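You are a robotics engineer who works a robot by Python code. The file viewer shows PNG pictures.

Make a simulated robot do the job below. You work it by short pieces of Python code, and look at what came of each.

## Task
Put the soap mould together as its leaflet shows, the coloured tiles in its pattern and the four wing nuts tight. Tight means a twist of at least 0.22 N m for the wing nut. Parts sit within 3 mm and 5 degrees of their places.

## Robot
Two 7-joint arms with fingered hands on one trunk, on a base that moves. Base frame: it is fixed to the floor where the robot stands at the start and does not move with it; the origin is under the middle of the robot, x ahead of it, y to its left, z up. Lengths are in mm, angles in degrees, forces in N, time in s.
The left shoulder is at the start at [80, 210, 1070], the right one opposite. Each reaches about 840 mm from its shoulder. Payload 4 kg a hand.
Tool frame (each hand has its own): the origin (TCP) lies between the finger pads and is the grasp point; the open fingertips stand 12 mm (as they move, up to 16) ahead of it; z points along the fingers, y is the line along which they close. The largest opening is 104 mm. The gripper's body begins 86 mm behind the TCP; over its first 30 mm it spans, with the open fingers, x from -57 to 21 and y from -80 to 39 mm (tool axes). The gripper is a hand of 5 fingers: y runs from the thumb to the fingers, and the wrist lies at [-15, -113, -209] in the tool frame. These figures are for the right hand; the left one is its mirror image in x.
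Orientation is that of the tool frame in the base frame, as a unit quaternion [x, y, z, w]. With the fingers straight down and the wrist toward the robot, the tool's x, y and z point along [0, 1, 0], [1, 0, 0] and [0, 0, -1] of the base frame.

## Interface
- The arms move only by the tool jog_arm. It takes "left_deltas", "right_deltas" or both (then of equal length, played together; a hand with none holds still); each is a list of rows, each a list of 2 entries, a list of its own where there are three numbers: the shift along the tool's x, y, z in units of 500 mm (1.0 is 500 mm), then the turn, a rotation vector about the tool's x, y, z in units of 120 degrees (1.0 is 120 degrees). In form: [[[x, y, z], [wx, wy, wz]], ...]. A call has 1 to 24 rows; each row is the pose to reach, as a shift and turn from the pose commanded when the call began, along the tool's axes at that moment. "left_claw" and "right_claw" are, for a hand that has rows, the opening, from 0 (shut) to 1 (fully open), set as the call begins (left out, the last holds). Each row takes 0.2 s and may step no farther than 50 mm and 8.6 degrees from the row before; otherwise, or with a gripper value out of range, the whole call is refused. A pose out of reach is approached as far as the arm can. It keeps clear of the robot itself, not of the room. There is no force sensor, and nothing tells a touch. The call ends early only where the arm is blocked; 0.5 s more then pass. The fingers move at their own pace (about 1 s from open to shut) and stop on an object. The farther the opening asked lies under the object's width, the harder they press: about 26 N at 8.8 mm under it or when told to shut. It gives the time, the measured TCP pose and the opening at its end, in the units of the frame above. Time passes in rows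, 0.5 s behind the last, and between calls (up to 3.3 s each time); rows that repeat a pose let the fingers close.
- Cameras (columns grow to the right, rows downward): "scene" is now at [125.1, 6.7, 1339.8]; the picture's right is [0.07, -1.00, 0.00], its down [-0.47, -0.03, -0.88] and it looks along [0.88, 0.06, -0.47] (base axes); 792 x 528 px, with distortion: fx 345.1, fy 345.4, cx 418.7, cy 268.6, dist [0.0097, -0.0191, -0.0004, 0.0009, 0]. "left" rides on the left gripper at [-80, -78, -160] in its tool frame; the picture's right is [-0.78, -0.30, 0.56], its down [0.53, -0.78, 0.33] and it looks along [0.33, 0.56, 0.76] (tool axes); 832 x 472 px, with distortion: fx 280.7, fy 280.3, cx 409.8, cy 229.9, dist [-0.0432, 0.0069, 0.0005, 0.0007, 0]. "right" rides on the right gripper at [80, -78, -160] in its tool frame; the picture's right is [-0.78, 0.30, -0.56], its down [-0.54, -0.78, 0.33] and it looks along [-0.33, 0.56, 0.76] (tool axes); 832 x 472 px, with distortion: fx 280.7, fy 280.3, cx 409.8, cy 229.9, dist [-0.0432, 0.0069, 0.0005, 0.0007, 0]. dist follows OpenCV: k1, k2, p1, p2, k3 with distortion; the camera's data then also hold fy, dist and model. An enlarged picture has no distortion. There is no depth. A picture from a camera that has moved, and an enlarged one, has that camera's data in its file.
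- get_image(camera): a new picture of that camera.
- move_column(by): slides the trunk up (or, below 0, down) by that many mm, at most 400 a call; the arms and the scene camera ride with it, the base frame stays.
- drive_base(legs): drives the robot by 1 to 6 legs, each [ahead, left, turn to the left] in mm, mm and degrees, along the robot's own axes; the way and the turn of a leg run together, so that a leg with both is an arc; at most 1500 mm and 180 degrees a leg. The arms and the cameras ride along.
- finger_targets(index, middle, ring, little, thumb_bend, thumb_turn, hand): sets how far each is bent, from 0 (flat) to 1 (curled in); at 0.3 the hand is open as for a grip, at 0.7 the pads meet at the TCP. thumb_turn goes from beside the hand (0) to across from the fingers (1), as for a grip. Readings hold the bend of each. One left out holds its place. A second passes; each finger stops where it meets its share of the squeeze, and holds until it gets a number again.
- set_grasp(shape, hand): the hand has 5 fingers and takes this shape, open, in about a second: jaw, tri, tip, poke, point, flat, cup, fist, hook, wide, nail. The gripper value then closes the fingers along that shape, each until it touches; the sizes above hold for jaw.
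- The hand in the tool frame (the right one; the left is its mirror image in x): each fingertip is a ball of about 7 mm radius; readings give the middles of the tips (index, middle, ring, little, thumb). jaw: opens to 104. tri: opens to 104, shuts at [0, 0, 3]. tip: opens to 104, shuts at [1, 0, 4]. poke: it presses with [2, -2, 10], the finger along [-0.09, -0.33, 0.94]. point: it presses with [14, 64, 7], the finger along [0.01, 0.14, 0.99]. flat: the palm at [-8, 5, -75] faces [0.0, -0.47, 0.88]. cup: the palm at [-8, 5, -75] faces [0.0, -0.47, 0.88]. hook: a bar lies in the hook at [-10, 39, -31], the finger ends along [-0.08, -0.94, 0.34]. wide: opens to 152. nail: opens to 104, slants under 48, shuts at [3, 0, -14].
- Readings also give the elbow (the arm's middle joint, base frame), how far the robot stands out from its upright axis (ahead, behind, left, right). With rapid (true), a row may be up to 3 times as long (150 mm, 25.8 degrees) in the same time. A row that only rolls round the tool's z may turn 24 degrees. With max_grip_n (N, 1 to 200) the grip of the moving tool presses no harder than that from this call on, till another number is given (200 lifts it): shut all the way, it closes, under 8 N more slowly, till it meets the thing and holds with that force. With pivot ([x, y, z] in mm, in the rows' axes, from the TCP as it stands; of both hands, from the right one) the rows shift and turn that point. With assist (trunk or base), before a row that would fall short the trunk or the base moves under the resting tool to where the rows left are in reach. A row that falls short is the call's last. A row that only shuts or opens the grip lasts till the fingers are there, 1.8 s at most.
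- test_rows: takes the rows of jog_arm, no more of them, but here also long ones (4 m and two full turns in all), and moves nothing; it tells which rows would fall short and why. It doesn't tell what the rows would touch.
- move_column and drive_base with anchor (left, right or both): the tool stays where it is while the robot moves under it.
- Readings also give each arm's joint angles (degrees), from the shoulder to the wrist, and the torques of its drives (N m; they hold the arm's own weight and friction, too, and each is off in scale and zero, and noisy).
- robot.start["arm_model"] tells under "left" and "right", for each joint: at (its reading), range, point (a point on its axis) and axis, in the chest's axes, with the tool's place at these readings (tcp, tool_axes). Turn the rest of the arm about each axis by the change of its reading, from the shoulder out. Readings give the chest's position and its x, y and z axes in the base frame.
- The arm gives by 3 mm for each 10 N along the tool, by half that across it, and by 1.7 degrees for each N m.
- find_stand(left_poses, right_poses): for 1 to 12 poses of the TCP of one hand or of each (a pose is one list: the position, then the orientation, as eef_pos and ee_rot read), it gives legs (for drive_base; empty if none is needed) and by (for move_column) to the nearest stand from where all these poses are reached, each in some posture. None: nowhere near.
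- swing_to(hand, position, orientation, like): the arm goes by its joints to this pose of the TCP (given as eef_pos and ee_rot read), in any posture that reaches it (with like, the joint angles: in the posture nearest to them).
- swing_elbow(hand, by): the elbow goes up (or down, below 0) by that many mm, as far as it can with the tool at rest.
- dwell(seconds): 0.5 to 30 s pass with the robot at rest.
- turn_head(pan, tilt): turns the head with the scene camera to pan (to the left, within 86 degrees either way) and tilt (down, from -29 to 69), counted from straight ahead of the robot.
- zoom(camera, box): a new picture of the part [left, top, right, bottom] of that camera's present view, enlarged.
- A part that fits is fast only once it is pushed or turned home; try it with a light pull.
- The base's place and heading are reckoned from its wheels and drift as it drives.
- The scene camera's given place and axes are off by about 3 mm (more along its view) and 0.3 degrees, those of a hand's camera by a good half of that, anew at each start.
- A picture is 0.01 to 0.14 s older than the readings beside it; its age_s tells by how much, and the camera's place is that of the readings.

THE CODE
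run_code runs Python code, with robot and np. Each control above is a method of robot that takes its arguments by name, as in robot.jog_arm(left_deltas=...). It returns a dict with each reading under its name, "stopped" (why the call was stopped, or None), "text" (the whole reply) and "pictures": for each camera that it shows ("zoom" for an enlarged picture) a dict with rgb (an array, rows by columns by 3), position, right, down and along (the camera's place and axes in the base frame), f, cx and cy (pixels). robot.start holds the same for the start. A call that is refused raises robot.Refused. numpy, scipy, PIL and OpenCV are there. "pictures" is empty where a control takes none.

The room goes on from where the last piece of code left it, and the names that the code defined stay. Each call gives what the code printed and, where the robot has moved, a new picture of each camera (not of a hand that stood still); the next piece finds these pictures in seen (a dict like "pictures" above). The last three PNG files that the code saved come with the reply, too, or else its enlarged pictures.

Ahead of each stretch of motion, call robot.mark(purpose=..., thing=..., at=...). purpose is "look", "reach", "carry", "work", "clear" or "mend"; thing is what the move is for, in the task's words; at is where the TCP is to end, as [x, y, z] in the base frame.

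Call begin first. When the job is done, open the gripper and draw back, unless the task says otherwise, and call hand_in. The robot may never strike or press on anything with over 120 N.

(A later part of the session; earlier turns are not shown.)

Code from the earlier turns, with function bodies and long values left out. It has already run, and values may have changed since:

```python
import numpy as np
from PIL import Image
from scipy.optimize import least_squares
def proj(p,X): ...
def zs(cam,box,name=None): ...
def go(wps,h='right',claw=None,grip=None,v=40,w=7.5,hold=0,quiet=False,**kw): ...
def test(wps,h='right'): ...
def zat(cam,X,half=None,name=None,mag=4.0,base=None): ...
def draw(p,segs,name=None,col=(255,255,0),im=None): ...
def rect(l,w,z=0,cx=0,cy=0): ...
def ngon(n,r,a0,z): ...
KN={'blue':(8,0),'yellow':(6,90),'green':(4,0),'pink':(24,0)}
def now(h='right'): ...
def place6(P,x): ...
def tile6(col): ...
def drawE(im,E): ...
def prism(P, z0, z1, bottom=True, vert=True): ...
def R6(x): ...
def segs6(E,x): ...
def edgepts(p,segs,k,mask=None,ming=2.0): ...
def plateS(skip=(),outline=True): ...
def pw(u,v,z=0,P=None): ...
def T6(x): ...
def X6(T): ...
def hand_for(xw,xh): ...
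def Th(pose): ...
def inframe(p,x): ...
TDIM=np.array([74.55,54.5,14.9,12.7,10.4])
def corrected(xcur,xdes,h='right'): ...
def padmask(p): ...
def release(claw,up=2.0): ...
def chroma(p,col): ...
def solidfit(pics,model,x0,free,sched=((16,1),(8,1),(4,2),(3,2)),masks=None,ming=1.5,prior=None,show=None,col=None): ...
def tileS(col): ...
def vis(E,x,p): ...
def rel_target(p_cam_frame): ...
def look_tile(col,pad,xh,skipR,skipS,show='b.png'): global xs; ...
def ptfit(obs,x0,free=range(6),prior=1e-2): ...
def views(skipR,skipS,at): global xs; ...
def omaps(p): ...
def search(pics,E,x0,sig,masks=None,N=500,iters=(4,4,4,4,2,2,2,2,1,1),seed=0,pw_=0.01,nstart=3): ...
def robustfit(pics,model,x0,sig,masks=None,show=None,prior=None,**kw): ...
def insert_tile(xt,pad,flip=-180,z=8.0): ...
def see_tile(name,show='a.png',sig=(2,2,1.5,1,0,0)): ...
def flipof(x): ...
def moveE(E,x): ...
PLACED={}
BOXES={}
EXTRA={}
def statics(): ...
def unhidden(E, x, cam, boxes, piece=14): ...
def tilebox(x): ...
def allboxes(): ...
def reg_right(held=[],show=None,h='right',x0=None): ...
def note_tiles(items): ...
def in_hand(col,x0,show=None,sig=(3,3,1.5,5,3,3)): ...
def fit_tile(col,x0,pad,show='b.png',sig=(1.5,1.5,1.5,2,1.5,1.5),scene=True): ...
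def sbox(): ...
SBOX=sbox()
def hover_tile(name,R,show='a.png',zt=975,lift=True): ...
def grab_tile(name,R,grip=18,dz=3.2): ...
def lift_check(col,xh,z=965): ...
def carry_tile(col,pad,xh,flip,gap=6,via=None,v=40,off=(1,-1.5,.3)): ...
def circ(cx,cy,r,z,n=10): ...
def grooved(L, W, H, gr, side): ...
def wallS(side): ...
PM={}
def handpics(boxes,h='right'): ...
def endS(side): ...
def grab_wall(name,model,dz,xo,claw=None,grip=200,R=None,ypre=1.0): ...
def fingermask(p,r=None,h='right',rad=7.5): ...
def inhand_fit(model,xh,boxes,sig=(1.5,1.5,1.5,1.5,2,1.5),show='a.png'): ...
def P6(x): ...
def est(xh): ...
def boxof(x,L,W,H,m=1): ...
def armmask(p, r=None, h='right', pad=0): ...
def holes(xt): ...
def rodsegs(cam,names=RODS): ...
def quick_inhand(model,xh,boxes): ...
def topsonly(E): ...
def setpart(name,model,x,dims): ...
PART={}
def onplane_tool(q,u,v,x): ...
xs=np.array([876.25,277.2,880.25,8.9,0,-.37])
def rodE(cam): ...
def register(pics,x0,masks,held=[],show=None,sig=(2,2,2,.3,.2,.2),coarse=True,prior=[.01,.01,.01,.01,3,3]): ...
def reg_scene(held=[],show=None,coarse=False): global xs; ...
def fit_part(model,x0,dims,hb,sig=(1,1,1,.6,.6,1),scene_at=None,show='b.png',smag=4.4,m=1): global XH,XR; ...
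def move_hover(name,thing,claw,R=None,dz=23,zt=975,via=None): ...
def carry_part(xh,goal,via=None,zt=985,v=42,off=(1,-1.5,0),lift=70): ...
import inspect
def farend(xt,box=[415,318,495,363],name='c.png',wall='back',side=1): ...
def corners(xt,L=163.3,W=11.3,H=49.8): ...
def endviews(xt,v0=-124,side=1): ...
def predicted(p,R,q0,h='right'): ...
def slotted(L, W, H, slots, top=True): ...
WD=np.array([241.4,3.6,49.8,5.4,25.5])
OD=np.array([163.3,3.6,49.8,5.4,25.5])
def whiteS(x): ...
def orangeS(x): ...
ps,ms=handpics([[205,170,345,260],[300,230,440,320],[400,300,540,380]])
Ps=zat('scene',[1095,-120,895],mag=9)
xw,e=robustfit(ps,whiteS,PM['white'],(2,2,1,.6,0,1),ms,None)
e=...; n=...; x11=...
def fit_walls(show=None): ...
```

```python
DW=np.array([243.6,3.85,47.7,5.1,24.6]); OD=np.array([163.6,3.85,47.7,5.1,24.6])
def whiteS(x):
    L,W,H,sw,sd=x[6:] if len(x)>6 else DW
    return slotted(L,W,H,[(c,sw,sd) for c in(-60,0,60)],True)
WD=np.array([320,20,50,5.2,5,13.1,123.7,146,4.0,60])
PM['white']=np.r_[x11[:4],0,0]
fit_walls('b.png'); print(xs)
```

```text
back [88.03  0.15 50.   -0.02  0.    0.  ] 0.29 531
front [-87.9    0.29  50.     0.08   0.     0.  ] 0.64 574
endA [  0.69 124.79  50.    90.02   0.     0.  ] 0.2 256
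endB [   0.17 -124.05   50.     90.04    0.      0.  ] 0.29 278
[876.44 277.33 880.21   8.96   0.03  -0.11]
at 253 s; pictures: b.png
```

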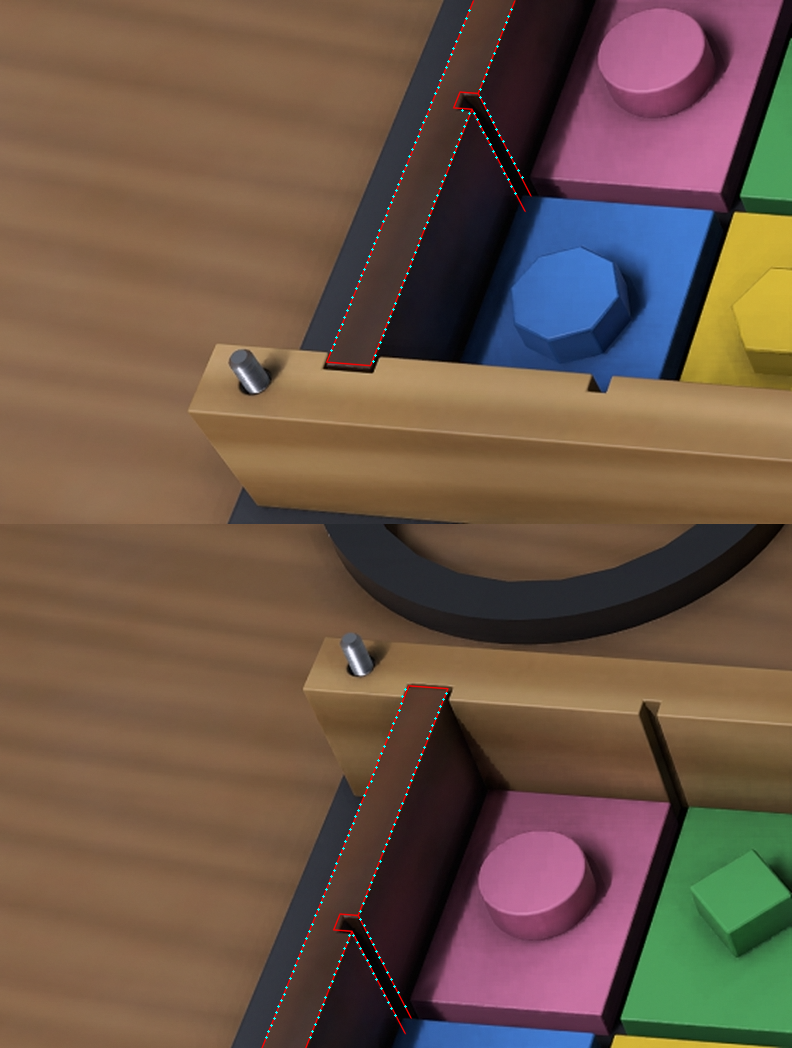

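```python
fit_walls()
def fit_tiles(show=None,extra=[]):
    for i,(col,x0) in list(PLACED.items()):
        P=zat('scene',xs[:3]+R6(xs)@x0[:3],mag=14); pics=[inframe(P,xs)]; ms=[armmask(P)]
        n_,a0=KN[col]; E=prism(rect(*TDIM[:2]),-10,0,bottom=False,vert=False)+prism(ngon(n_,TDIM[2],a0,0),0,TDIM[3],bottom=False,vert=False)
        E=unhidden(E,x0,pics[0]['position'],list(BOXES.values()),piece=10)
        xw,e,n=solidfit(pics,lambda x:E,x0,[0,1,3],sched=((6,2),(4,2),(3,2)),masks=ms,show=show if i==1 else None,prior=[.05]*6); print(i,col,xw[[0,1,3]],e,n,'was',x0[[0,1,3]]); PLACED[i]=(col,xw)
fit_tiles('a.png')
```

```text
back [88.07  0.19 50.   -0.01  0.    0.  ] 0.3 528
front [-87.85   0.29  50.     0.09   0.     0.  ] 0.64 581
endA [  0.69 124.8   50.    90.05   0.     0.  ] 0.19 258
endB [   0.24 -124.01   50.     90.04    0.      0.  ] 0.31 279
0 pink [40.25 89.32  0.09] 0.4 186 was [40.49 89.57  0.03]
1 green [39.44 29.32  0.06] 0.4 209 was [39.69 29.63  0.05]
2 blue [ 39.65 -30.51   0.61] 0.44 214 was [ 39.88 -30.13   0.58]
3 yellow [ 40.2  -90.81   0.02] 0.39 151 was [ 40.66 -90.48   0.02]
7 green [-40.07 -90.65  -0.2 ] 0.28 125 was [-39.88 -90.48   0.06]
6 pink [-40.07 -30.21   0.05] 0.34 142 was [-39.94 -29.86   0.02]
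4 blue [-40.19  89.31   0.02] 0.5 147 was [-39.99  89.64   0.02]
5 yellow [-40.    29.4    0.02] 0.33 152 was [-40.07  29.75   0.02]
at 253 s; pictures: a.png
```

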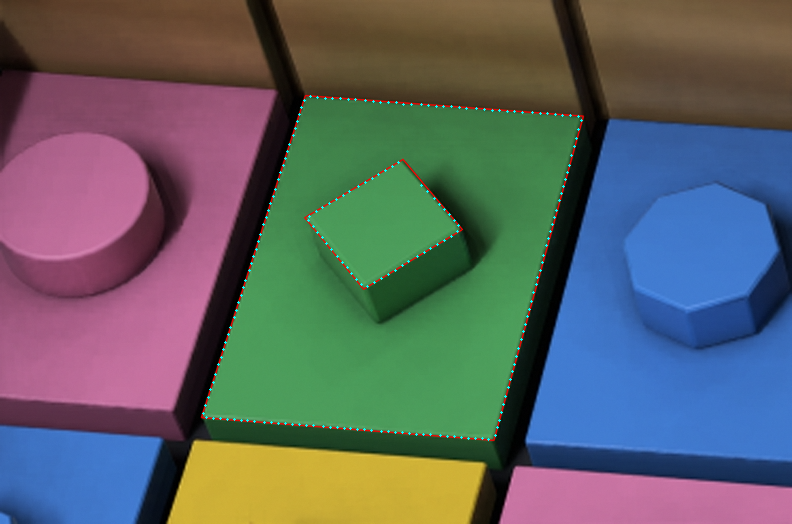

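```python
robot.mark(purpose='reach',thing='long divider',at=[1104,-199,904])
xh=grab_wall('white',whiteS,10,0.0,grip=10,ypre=2.0)
DB=[[190,130,340,230],[300,210,440,300],[420,310,560,390]]
ps,ms=handpics(DB)
xa2,e=robustfit(ps,whiteS,PM['white'],(2,2,1.5,1,.5,2),ms,'a.png'); print(xa2,e); xh=X6(np.linalg.inv(Th(now()))@T6(xa2)); print(xh)
```

```text
right t=254.7 cam-tcp [1106.41 -197.92  905.73] yaw 4.8 errcam [0.04 1.67 0.6 ] errmeas [-1.27  1.49  0.18] rot [-0.14  0.18  0.18] grip 23.3 q [49, 26, 18, 66, 7, -57, -25] tq [-0.26, 12.28, -0.5, 6.95, 0.17, 0.62, 0.06] 
right t=256.2 cam-tcp [1107.01 -198.38  905.66] yaw 4.8 errcam [0.65 1.2  0.54] errmeas [-0.67  0.39 -0.12] rot [-0.13  0.14  0.18] grip 0.0 q [49, 26, 18, 65, 7, -57, -25] tq [-0.05, 12.55, -0.19, 6.62, 0.09, 0.47, -0.01] 
[[9.5, 2.2, 3.1], [-8.2, 2.6, 3.6], [-24.6, -6.2, -58.6], [-35.9, -7.8, -64.1], [-0.4, -5.9, 2.2]] [-2.8  -1.3   8.4  -0.18  0.13 -0.19]
[1102.42 -199.82  914.16    4.51   -0.11   -2.07] (np.float64(0.11), 0.15, 471)
[-4.72 -1.06  8.48 -0.28  0.01 -2.21]
at 256 s; pictures: scene, right, a.png
```

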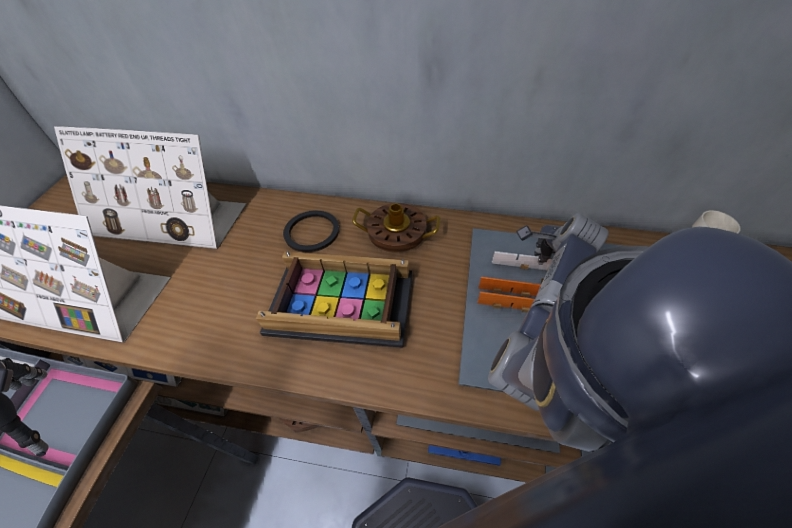

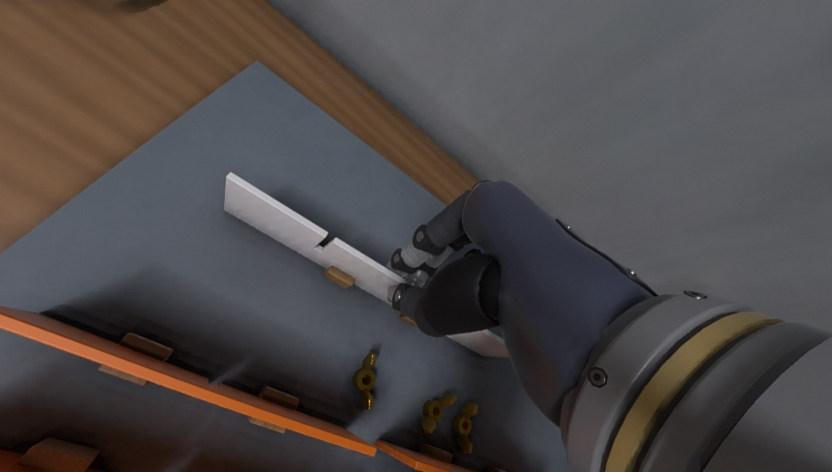

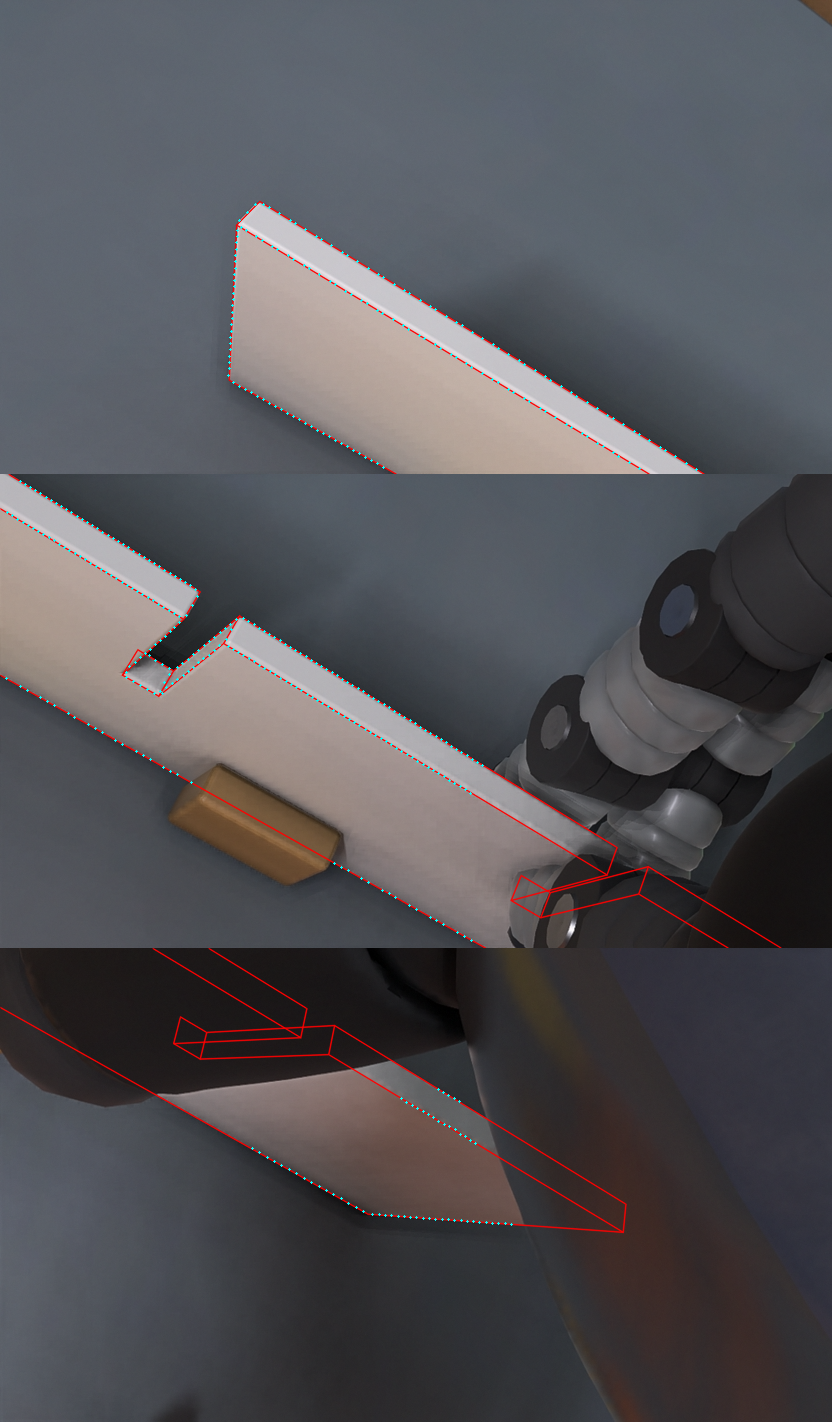

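```python
xh=np.array([-4.0,-1.06,8.5,-0.28,0,-0.5])
goal=[0.3,0.4,106,-0.1,0,0]
robot.mark(purpose='carry',thing='long divider',at=[880,273,918])
r=carry_part(xh,goal,via=(945,30),zt=985)
xt=fit_part(whiteS,goal,(244,4,48),DB,sig=(2,2,1.5,1.5,1.5,3))
def cornersD(xt,L=243.6,W=3.85,H=47.7): return place6([[0,L/2,-H],[0,-L/2,-H]],xt)
print(cornersD(xt)); P=zs('scene',SBOX,'c.png')
```

```text
every row is in reach
right fingertips at the last pose, as now bent (base frame): [[882.0, 283.0, 972.0], [886.0, 267.0, 973.0], [879.0, 248.0, 1034.0], [880.0, 237.0, 1040.0], [876.0, 273.0, 974.0]]
right t=261.2 cam-tcp [882.26 276.06 976.69] yaw 8.9 errcam [-0.09  2.67  0.43] errmeas [-0.26  0.71 -0.77] rot [0.17 0.02 0.11] grip 0.0 q [-7, 31, -13, 72, -24, -83, 59] tq [0.1, 12.81, 0.25, 6.65, -0.8, 0.33, -0.01] 
[[7.8, -2.2, 2.8], [-9.3, 1.9, 2.6], [-24.8, -4.8, -64.7], [-37.2, -5.2, -71.1], [-0.2, -5.4, 2.2]]
R [877.12 273.69 878.64   8.52   0.08   0.02] (0.31, 0.3, 1129)
part [  0.27   1.42 105.87  -0.34   0.45  -0.77] (np.float64(0.0), 0.37, 51) | in hand [-5.21 -0.25  7.77 -0.69  0.36 -1.24]
[[   1.61  123.58   59.13]
 [   0.21 -120.     57.21]]
at 261 s; pictures: scene, right, a.png, b.png, c.png
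```

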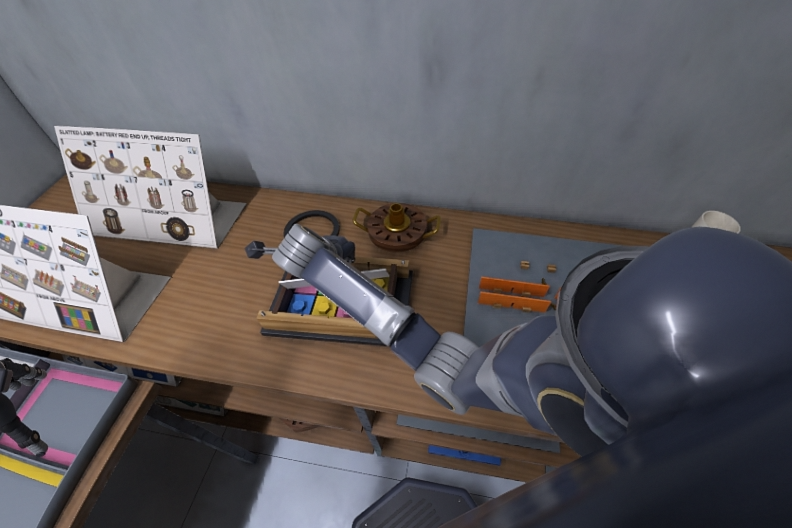

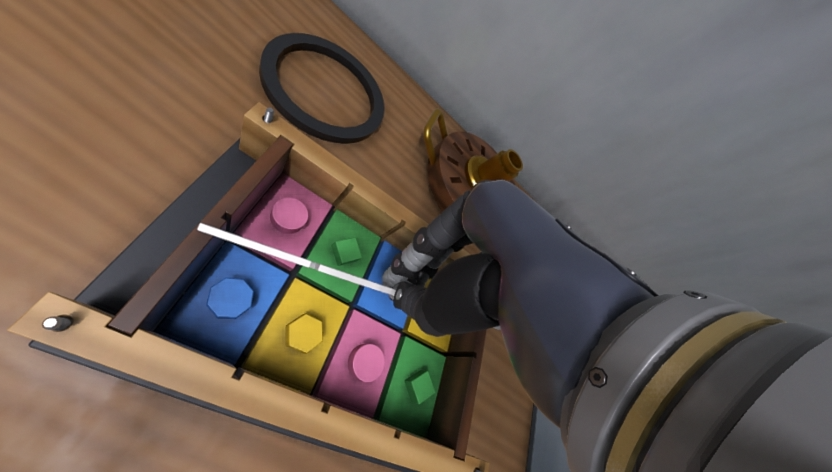

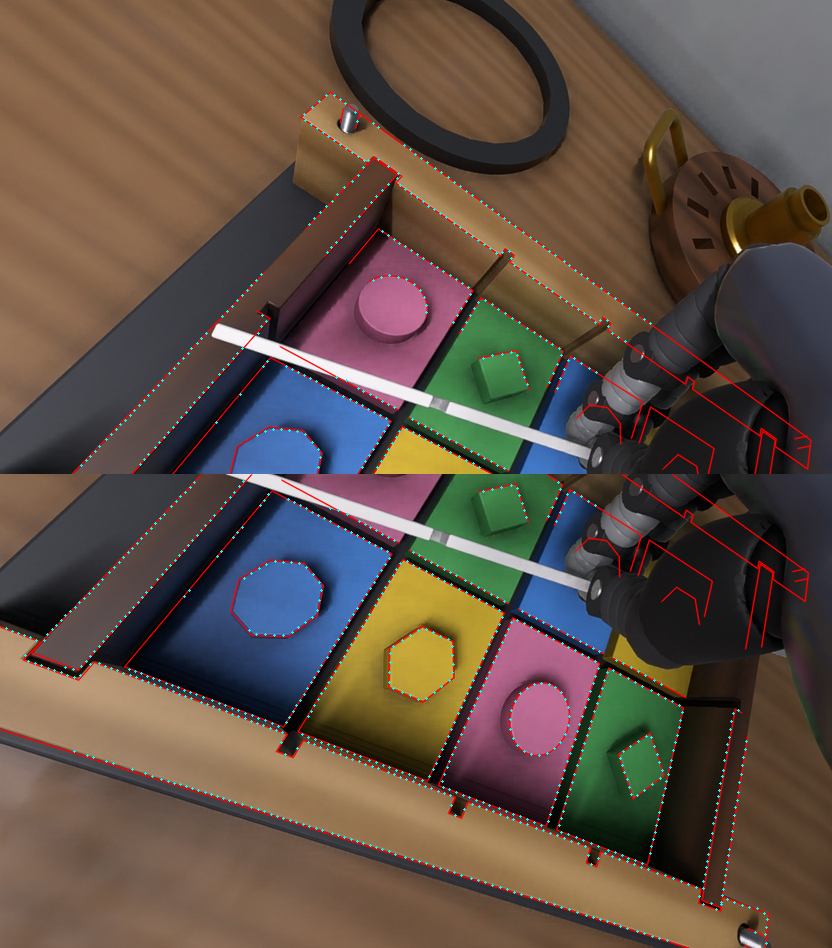

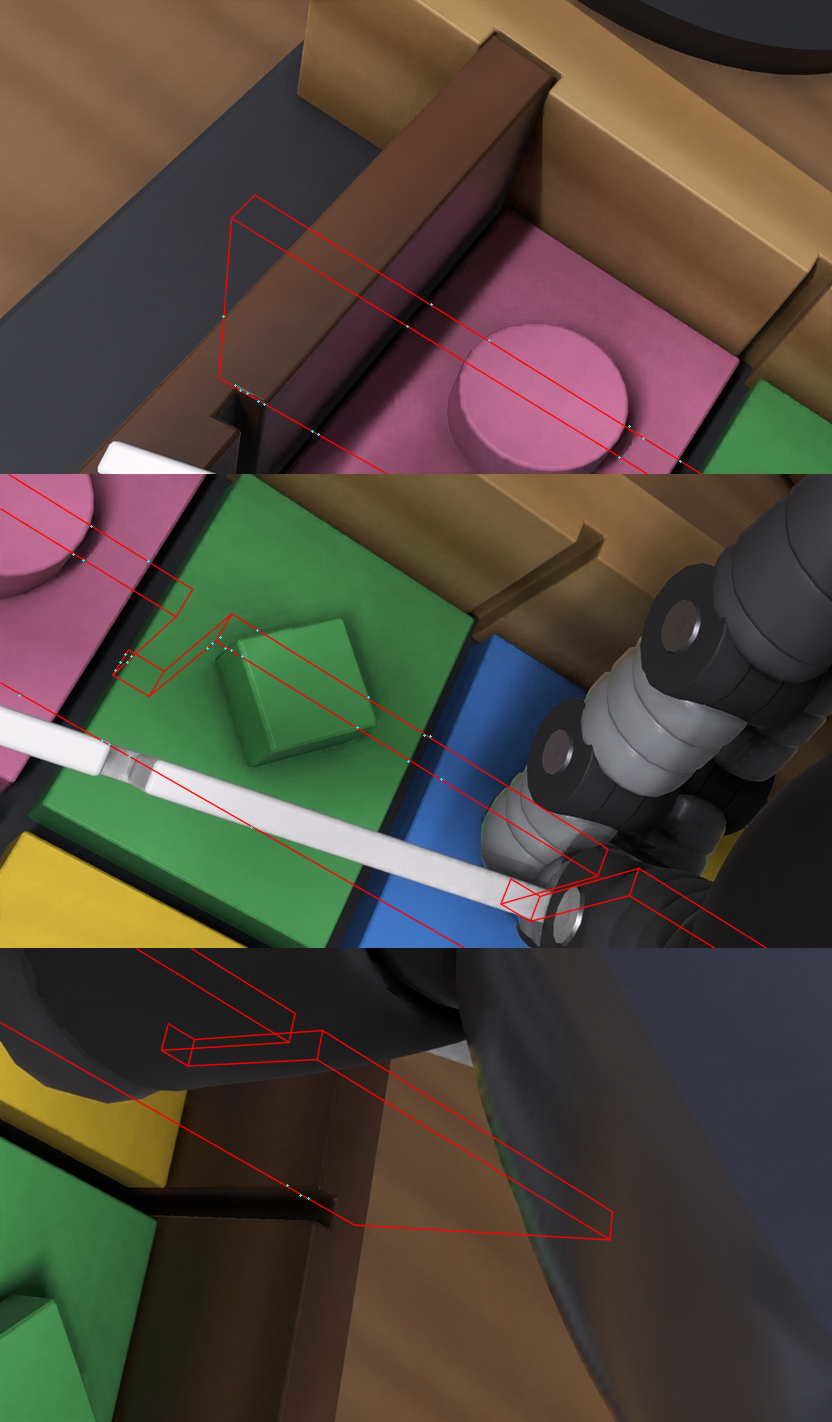

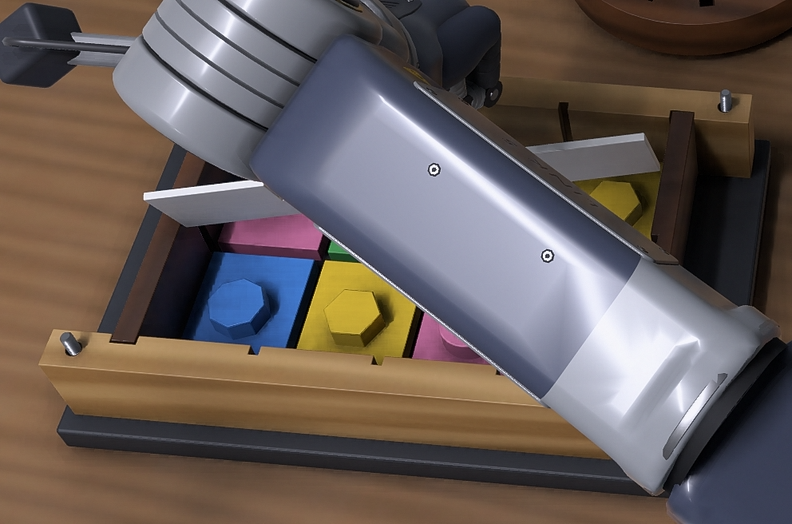

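```python
DB2=[[180,190,320,280],[290,230,430,310]]
def fit_div(model,x0,dims,hb,scene_at,sig=(1.5,1.5,1.5,1.5,1.5,2),show='b.png',smag=9,reg=True):
    return fit_part(model,x0,dims,hb,sig=sig,scene_at=scene_at,show=show,smag=smag)
xt=fit_div(whiteS,[-2,1,106,13,0,-10],(244,4,48),DB2,[(-25,100,85),(25,-100,85)],sig=(3,3,2,3,2,5))
print(cornersD(xt))
```

```text
R [877.14 273.66 878.6    8.52   0.08  -0.  ] (0.31, 0.29, 1219)
S [876.49 277.41 880.25   8.96   0.01  -0.13] (0.0, 0.15, 224)
part [ -5.69   0.53 102.53  11.25  -2.49 -17.95] (np.float64(0.08), 0.22, 324) | in hand [-11.17  -1.14   4.35  10.96  -2.68 -18.42]
[[ -13.03  121.03   52.17]
 [  31.27 -118.3    62.22]]
at 261 s; pictures: a.png, b.png
```

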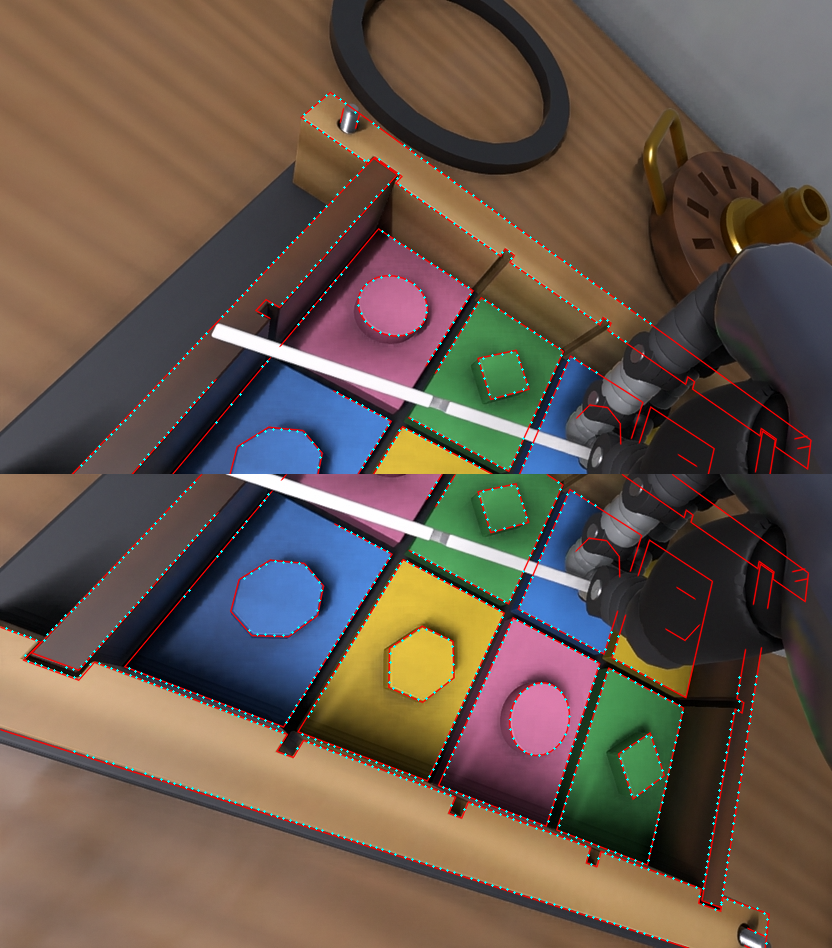

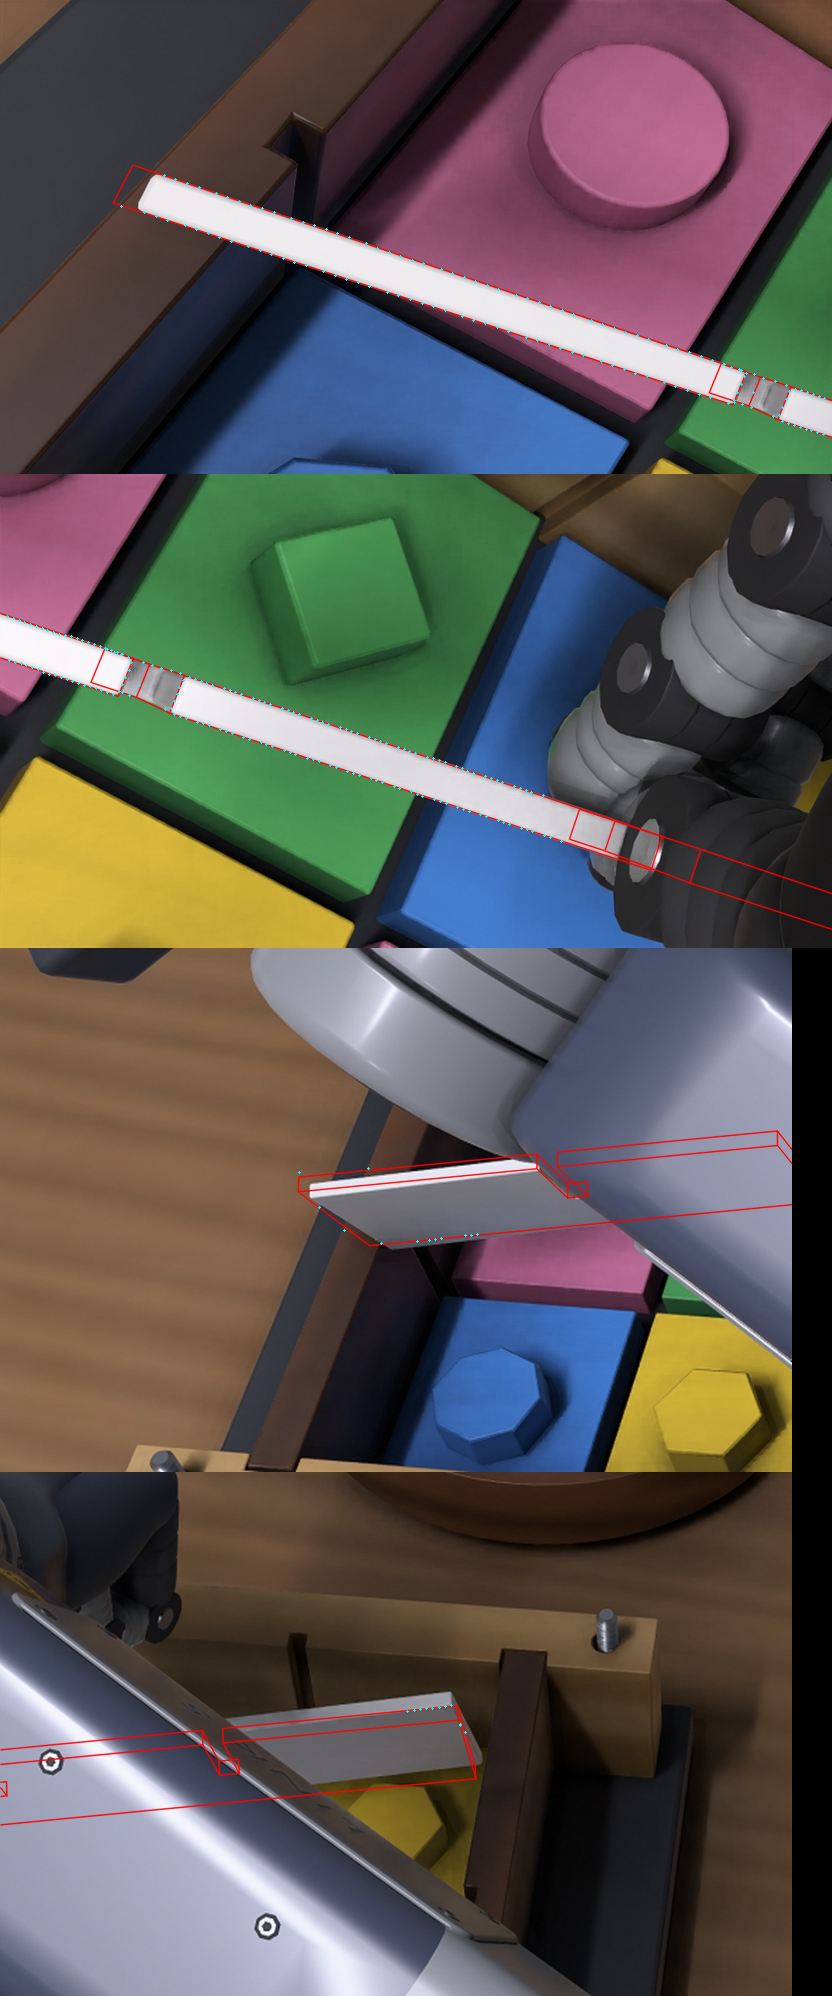

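```python
ps,ms=handpics(DB2); pics=[inframe(p,XR) for p in ps]
for a in [(-25,100,85),(25,-100,85)]:
    P=zat('scene',xs[:3]+R6(xs)@np.array(a,float),mag=9); ms.append(armmask(P,pad=-8)); pics.append(inframe(P,xs))
L,W,H=243.6/2,1.9,47.7
obs=[(2,(-W,L,0),(311,249)),(2,(W,L,0),(309,236)),(2,(-W,L,-H),(391,300)),(3,(W,-L,0),(451,220)),(3,(-W,-L,0),(456,232)),(3,(-W,-L,-H),(482,293)),(0,(W,L,0),(153,174)),(0,(-W,L,0),(137,207))]
f=lambda x:np.concatenate([proj(pics[i],place6([p],x))[0]-uv for i,p,uv in obs])
s=least_squares(f,xt); print(s.x,s.fun.round(1))
xt,e,n=solidfit(pics,whiteS,s.x,range(6),sched=((4,2),(3,2),(2.5,2)),masks=ms,show='b.png',prior=[.05]*6); print(xt,e,n,cornersD(xt))
XH=X6(np.linalg.inv(Th(now()))@T6(XR)@T6(xt)); print(XH)
```

```text
[ -6.01   0.25 104.28  11.37  -6.18 -18.21] [-1.6  1.1  0.9 -0.3  0.   1.2  2.4 -0.6 -1.5  1.7  1.6 -1.4  1.1 -1.8 -1.3  1. ]
[ -6.47   0.44 105.05  11.31  -6.31 -18.03] 0.18 467 [[ -10.73  117.7    47.24]
 [  28.62 -121.35   72.7 ]]
[-11.97  -1.22   6.87  11.02  -6.51 -18.5 ]
at 261 s; pictures: b.png
```

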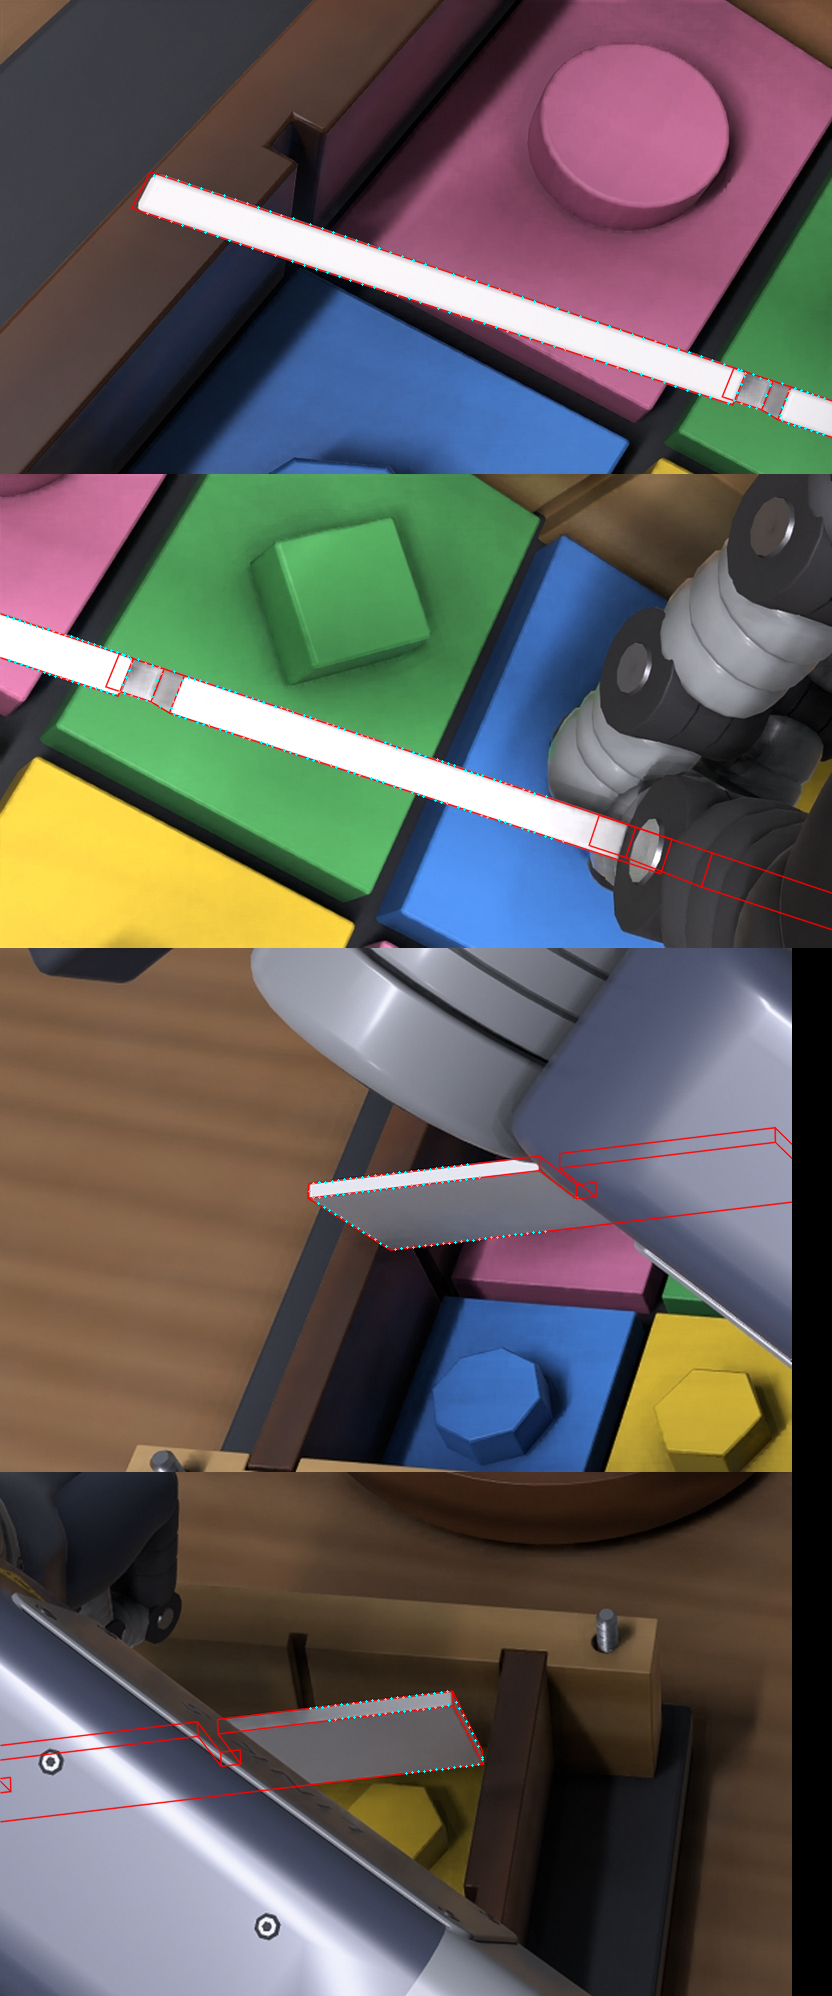

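```python
g1=[-5,0.4,112,9,-2.5,-15]; g2=[0.3,0.4,107,-0.1,0,0]
print(cornersD(np.array(g1)))
w=[corrected(xt,g1)+(4,),corrected(xt,g2)+(5,)]; test(w)
robot.mark(purpose='mend',thing='long divider',at=[round(v) for v in w[1][0]])
r=go(w,w=3); print(r['right_fingertips'])
xt=fit_div(whiteS,g2,(244,4,48),DB2,[(0,100,85),(0,-100,85)],sig=(2,2,2,1.5,1.5,3))
print(cornersD(xt))
```

```text
[[ -10.17  120.68   60.84]
 [  25.18 -120.13   71.1 ]]
every row is in reach
right fingertips at the last pose, as now bent (base frame): [[883.0, 282.0, 973.0], [886.0, 265.0, 971.0], [901.0, 245.0, 1036.0], [902.0, 232.0, 1041.0], [880.0, 274.0, 974.0]]
right t=263.3 cam-tcp [885.71 273.32 974.52] yaw -0.9 errcam [-0.31  0.5  -0.38] errmeas [-1.32 -0.32 -0.2 ] rot [0.2  0.17 0.13] grip 0.0 q [-5, 40, -4, 63, -11, -91, 59] tq [-0.11, 15.09, 0.17, 6.13, -0.42, 0.21, -0.02] 
[[7.8, -2.2, 2.8], [-9.3, 1.9, 2.6], [-24.8, -4.8, -64.7], [-37.2, -5.2, -71.1], [-0.2, -5.4, 2.2]]
R [876.7  272.65 877.78   8.54   0.05  -0.16] (0.27, 0.39, 1072)
S [876.48 277.5  880.25   8.95   0.02  -0.15] (0.0, 0.15, 419)
part [  0.13  -0.69 107.02   0.13  -0.01  -0.  ] (np.float64(0.15), 0.21, 529) | in hand [-11.95  -1.26   6.75  11.26  -6.61 -18.81]
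[[  -0.14  121.1    59.31]
 [   0.4  -122.5    59.33]]
at 263 s; pictures: scene, right, a.png, b.png
```

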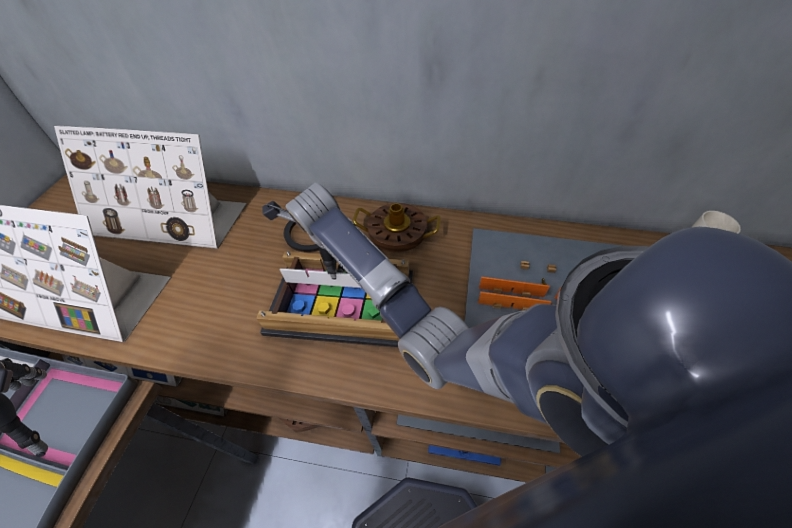

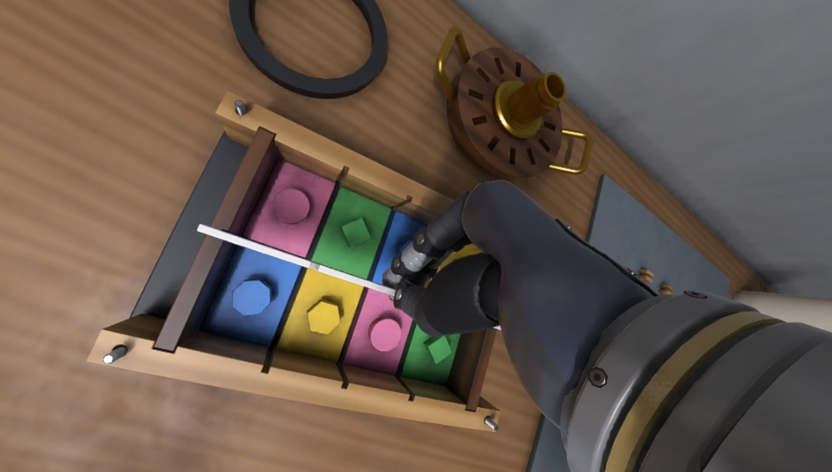

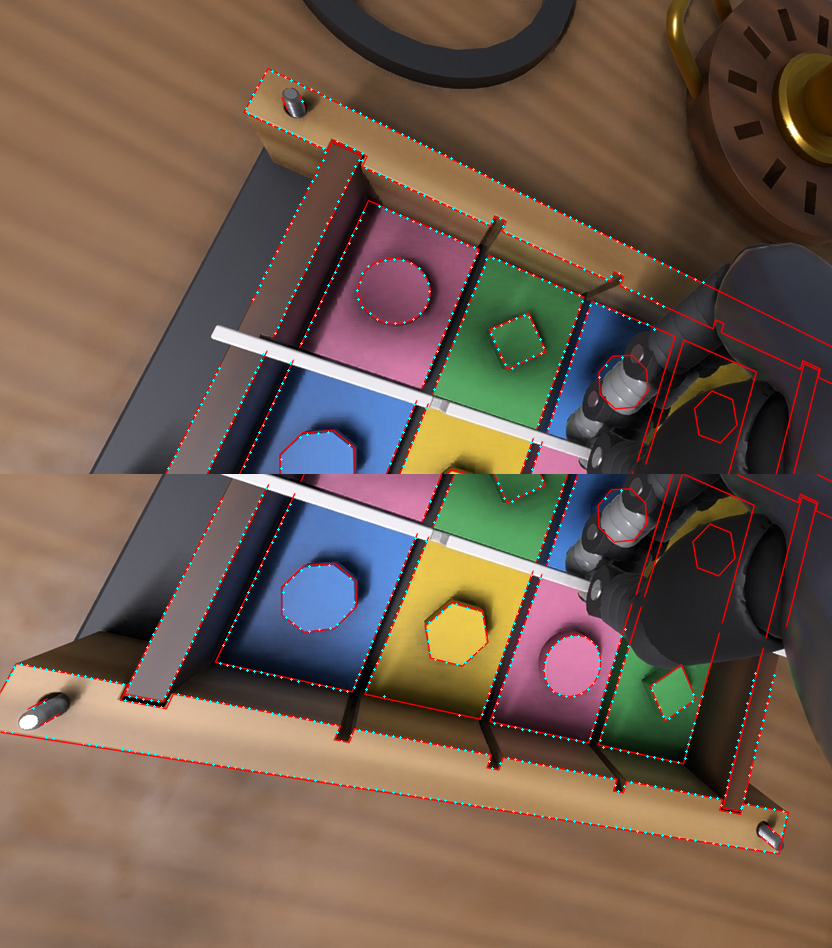

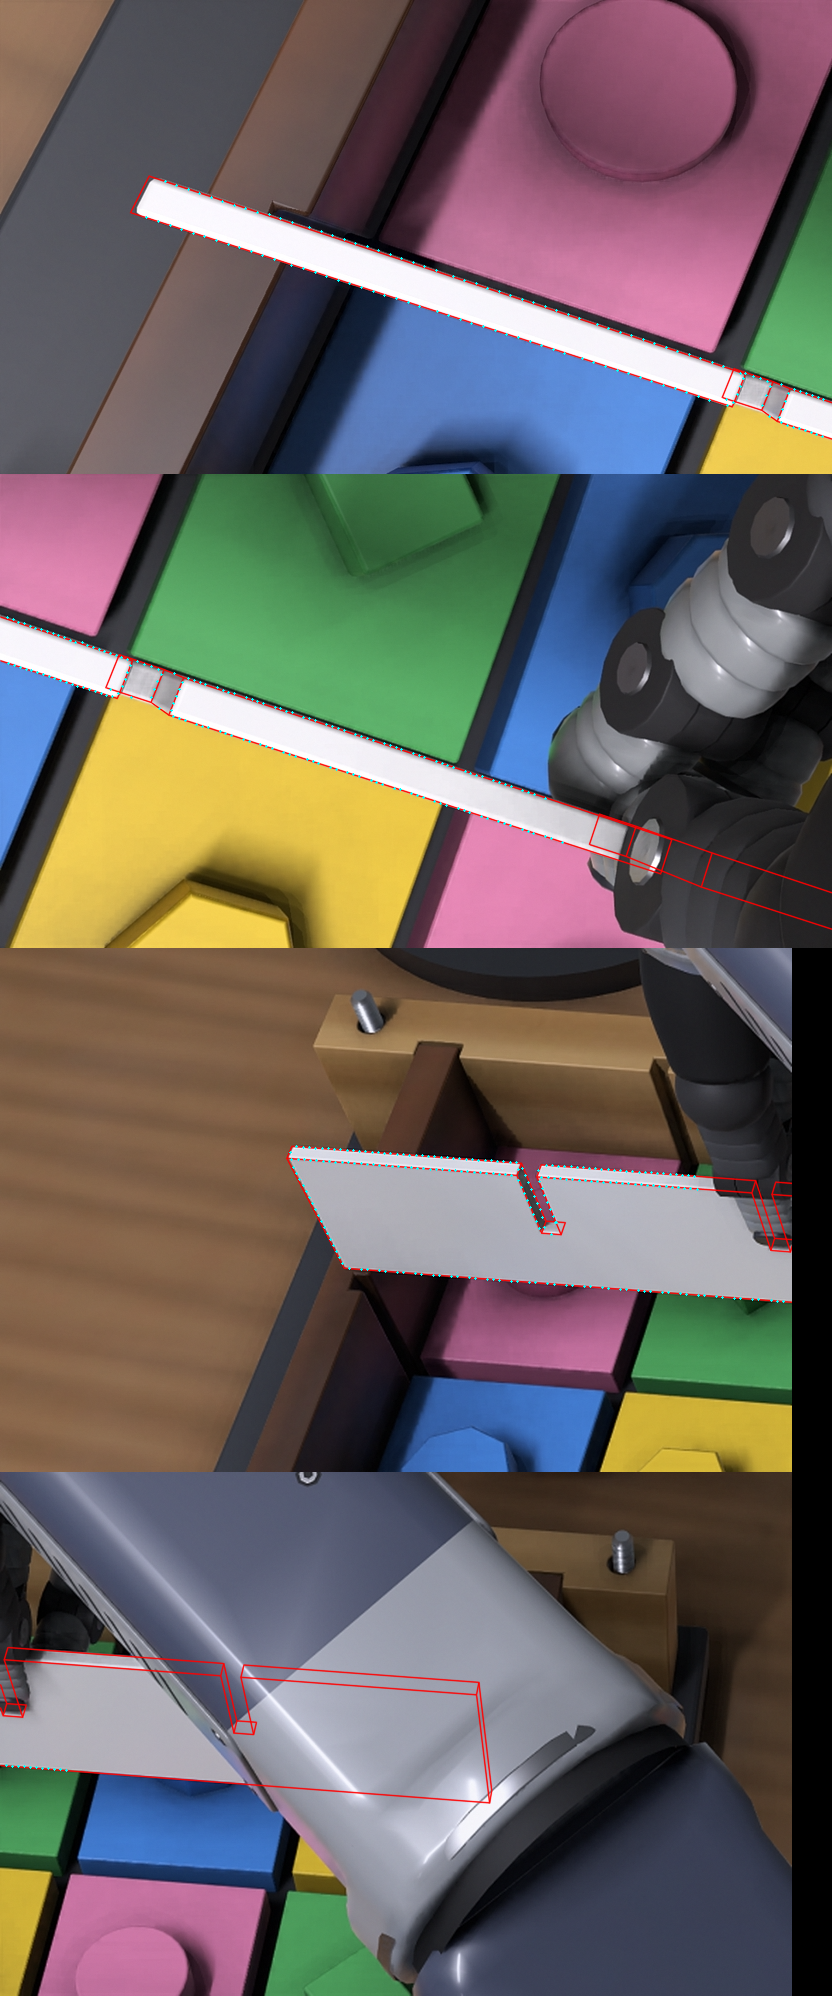

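```python
robot.mark(purpose='carry',thing='long divider',at=[886,274,916])
g=[0.45,0.4,100,-0.1,0,0]
go([corrected(xt,g)+(3,)],w=2)
DB3=DB2+[[430,290,540,352]]
xt=fit_part(whiteS,g,(244,4,48),DB3,sig=(1,1,1,.5,.5,1),scene_at=[(0,100,85),(0,0,85)],smag=9,show=None)
print(cornersD(xt))
def overlay(cam,X,model,xt,names,half=40,gain=1.2,mag=16):
    if cam=='scene':
        P=zat('scene',xs[:3]+R6(xs)@np.array(X,float),mag=mag); Pi=inframe(P,xs)
    else:
        b=robot.get_image(camera=cam)['pictures'][cam]; u,v=proj(inframe(b,XR),[X])[0]; P=zs(cam,[u-half,v-half*.567,u+half,v+half*.567]); Pi=inframe(P,XR)
    im=(np.clip(P['rgb']/255.*gain,0,1)**.9*255).astype(np.uint8)
    im=draw(Pi,segs6(model(xt),xt),col=(255,0,0),im=im)
    for nm in names: im=draw(Pi,segs6(EXTRA[nm],np.zeros(6)),col=(0,200,0),im=im)
    return im
def stack(ims,name):
    w=max(i.shape[1] for i in ims); Image.fromarray(np.vstack([np.pad(i,((0,0),(0,w-i.shape[1]),(0,0))) for i in ims])).save(name)
stack([overlay('right',[0,120,50],whiteS,xt,['endA'],30),overlay('right',[0,-120,50],whiteS,xt,['endB'],30,1.6),overlay('scene',[0,120,50],whiteS,xt,['endA'])],'c.png')
```

```text
right t=264.5 cam-tcp [885.46 275.28 968.27] yaw -1.6 errcam [-0.72  1.36  0.39] errmeas [-0.48  0.28 -0.38] rot [ 0.01  0.07 -0.23] grip 0.0 q [-5, 40, -4, 61, -11, -90, 60] tq [-0.64, 15.6, 0.01, 6.18, -0.5, 0.21, 0.08] 
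R [876.23 273.34 878.17   8.42  -0.01  -0.19] (0.27, 0.4, 1077)
S [876.44 277.49 880.24   8.94   0.02  -0.17] (0.0, 0.16, 409)
part [  0.5    0.49 100.54  -0.35  -0.12  -0.03] (np.float64(0.15), 0.18, 680) | in hand [-12.06  -1.31   6.9   11.24  -6.6  -18.81]
[[   1.27  122.18   52.58]
 [  -0.22 -121.41   53.1 ]]
at 265 s; pictures: scene, right, a.png, c.png
```

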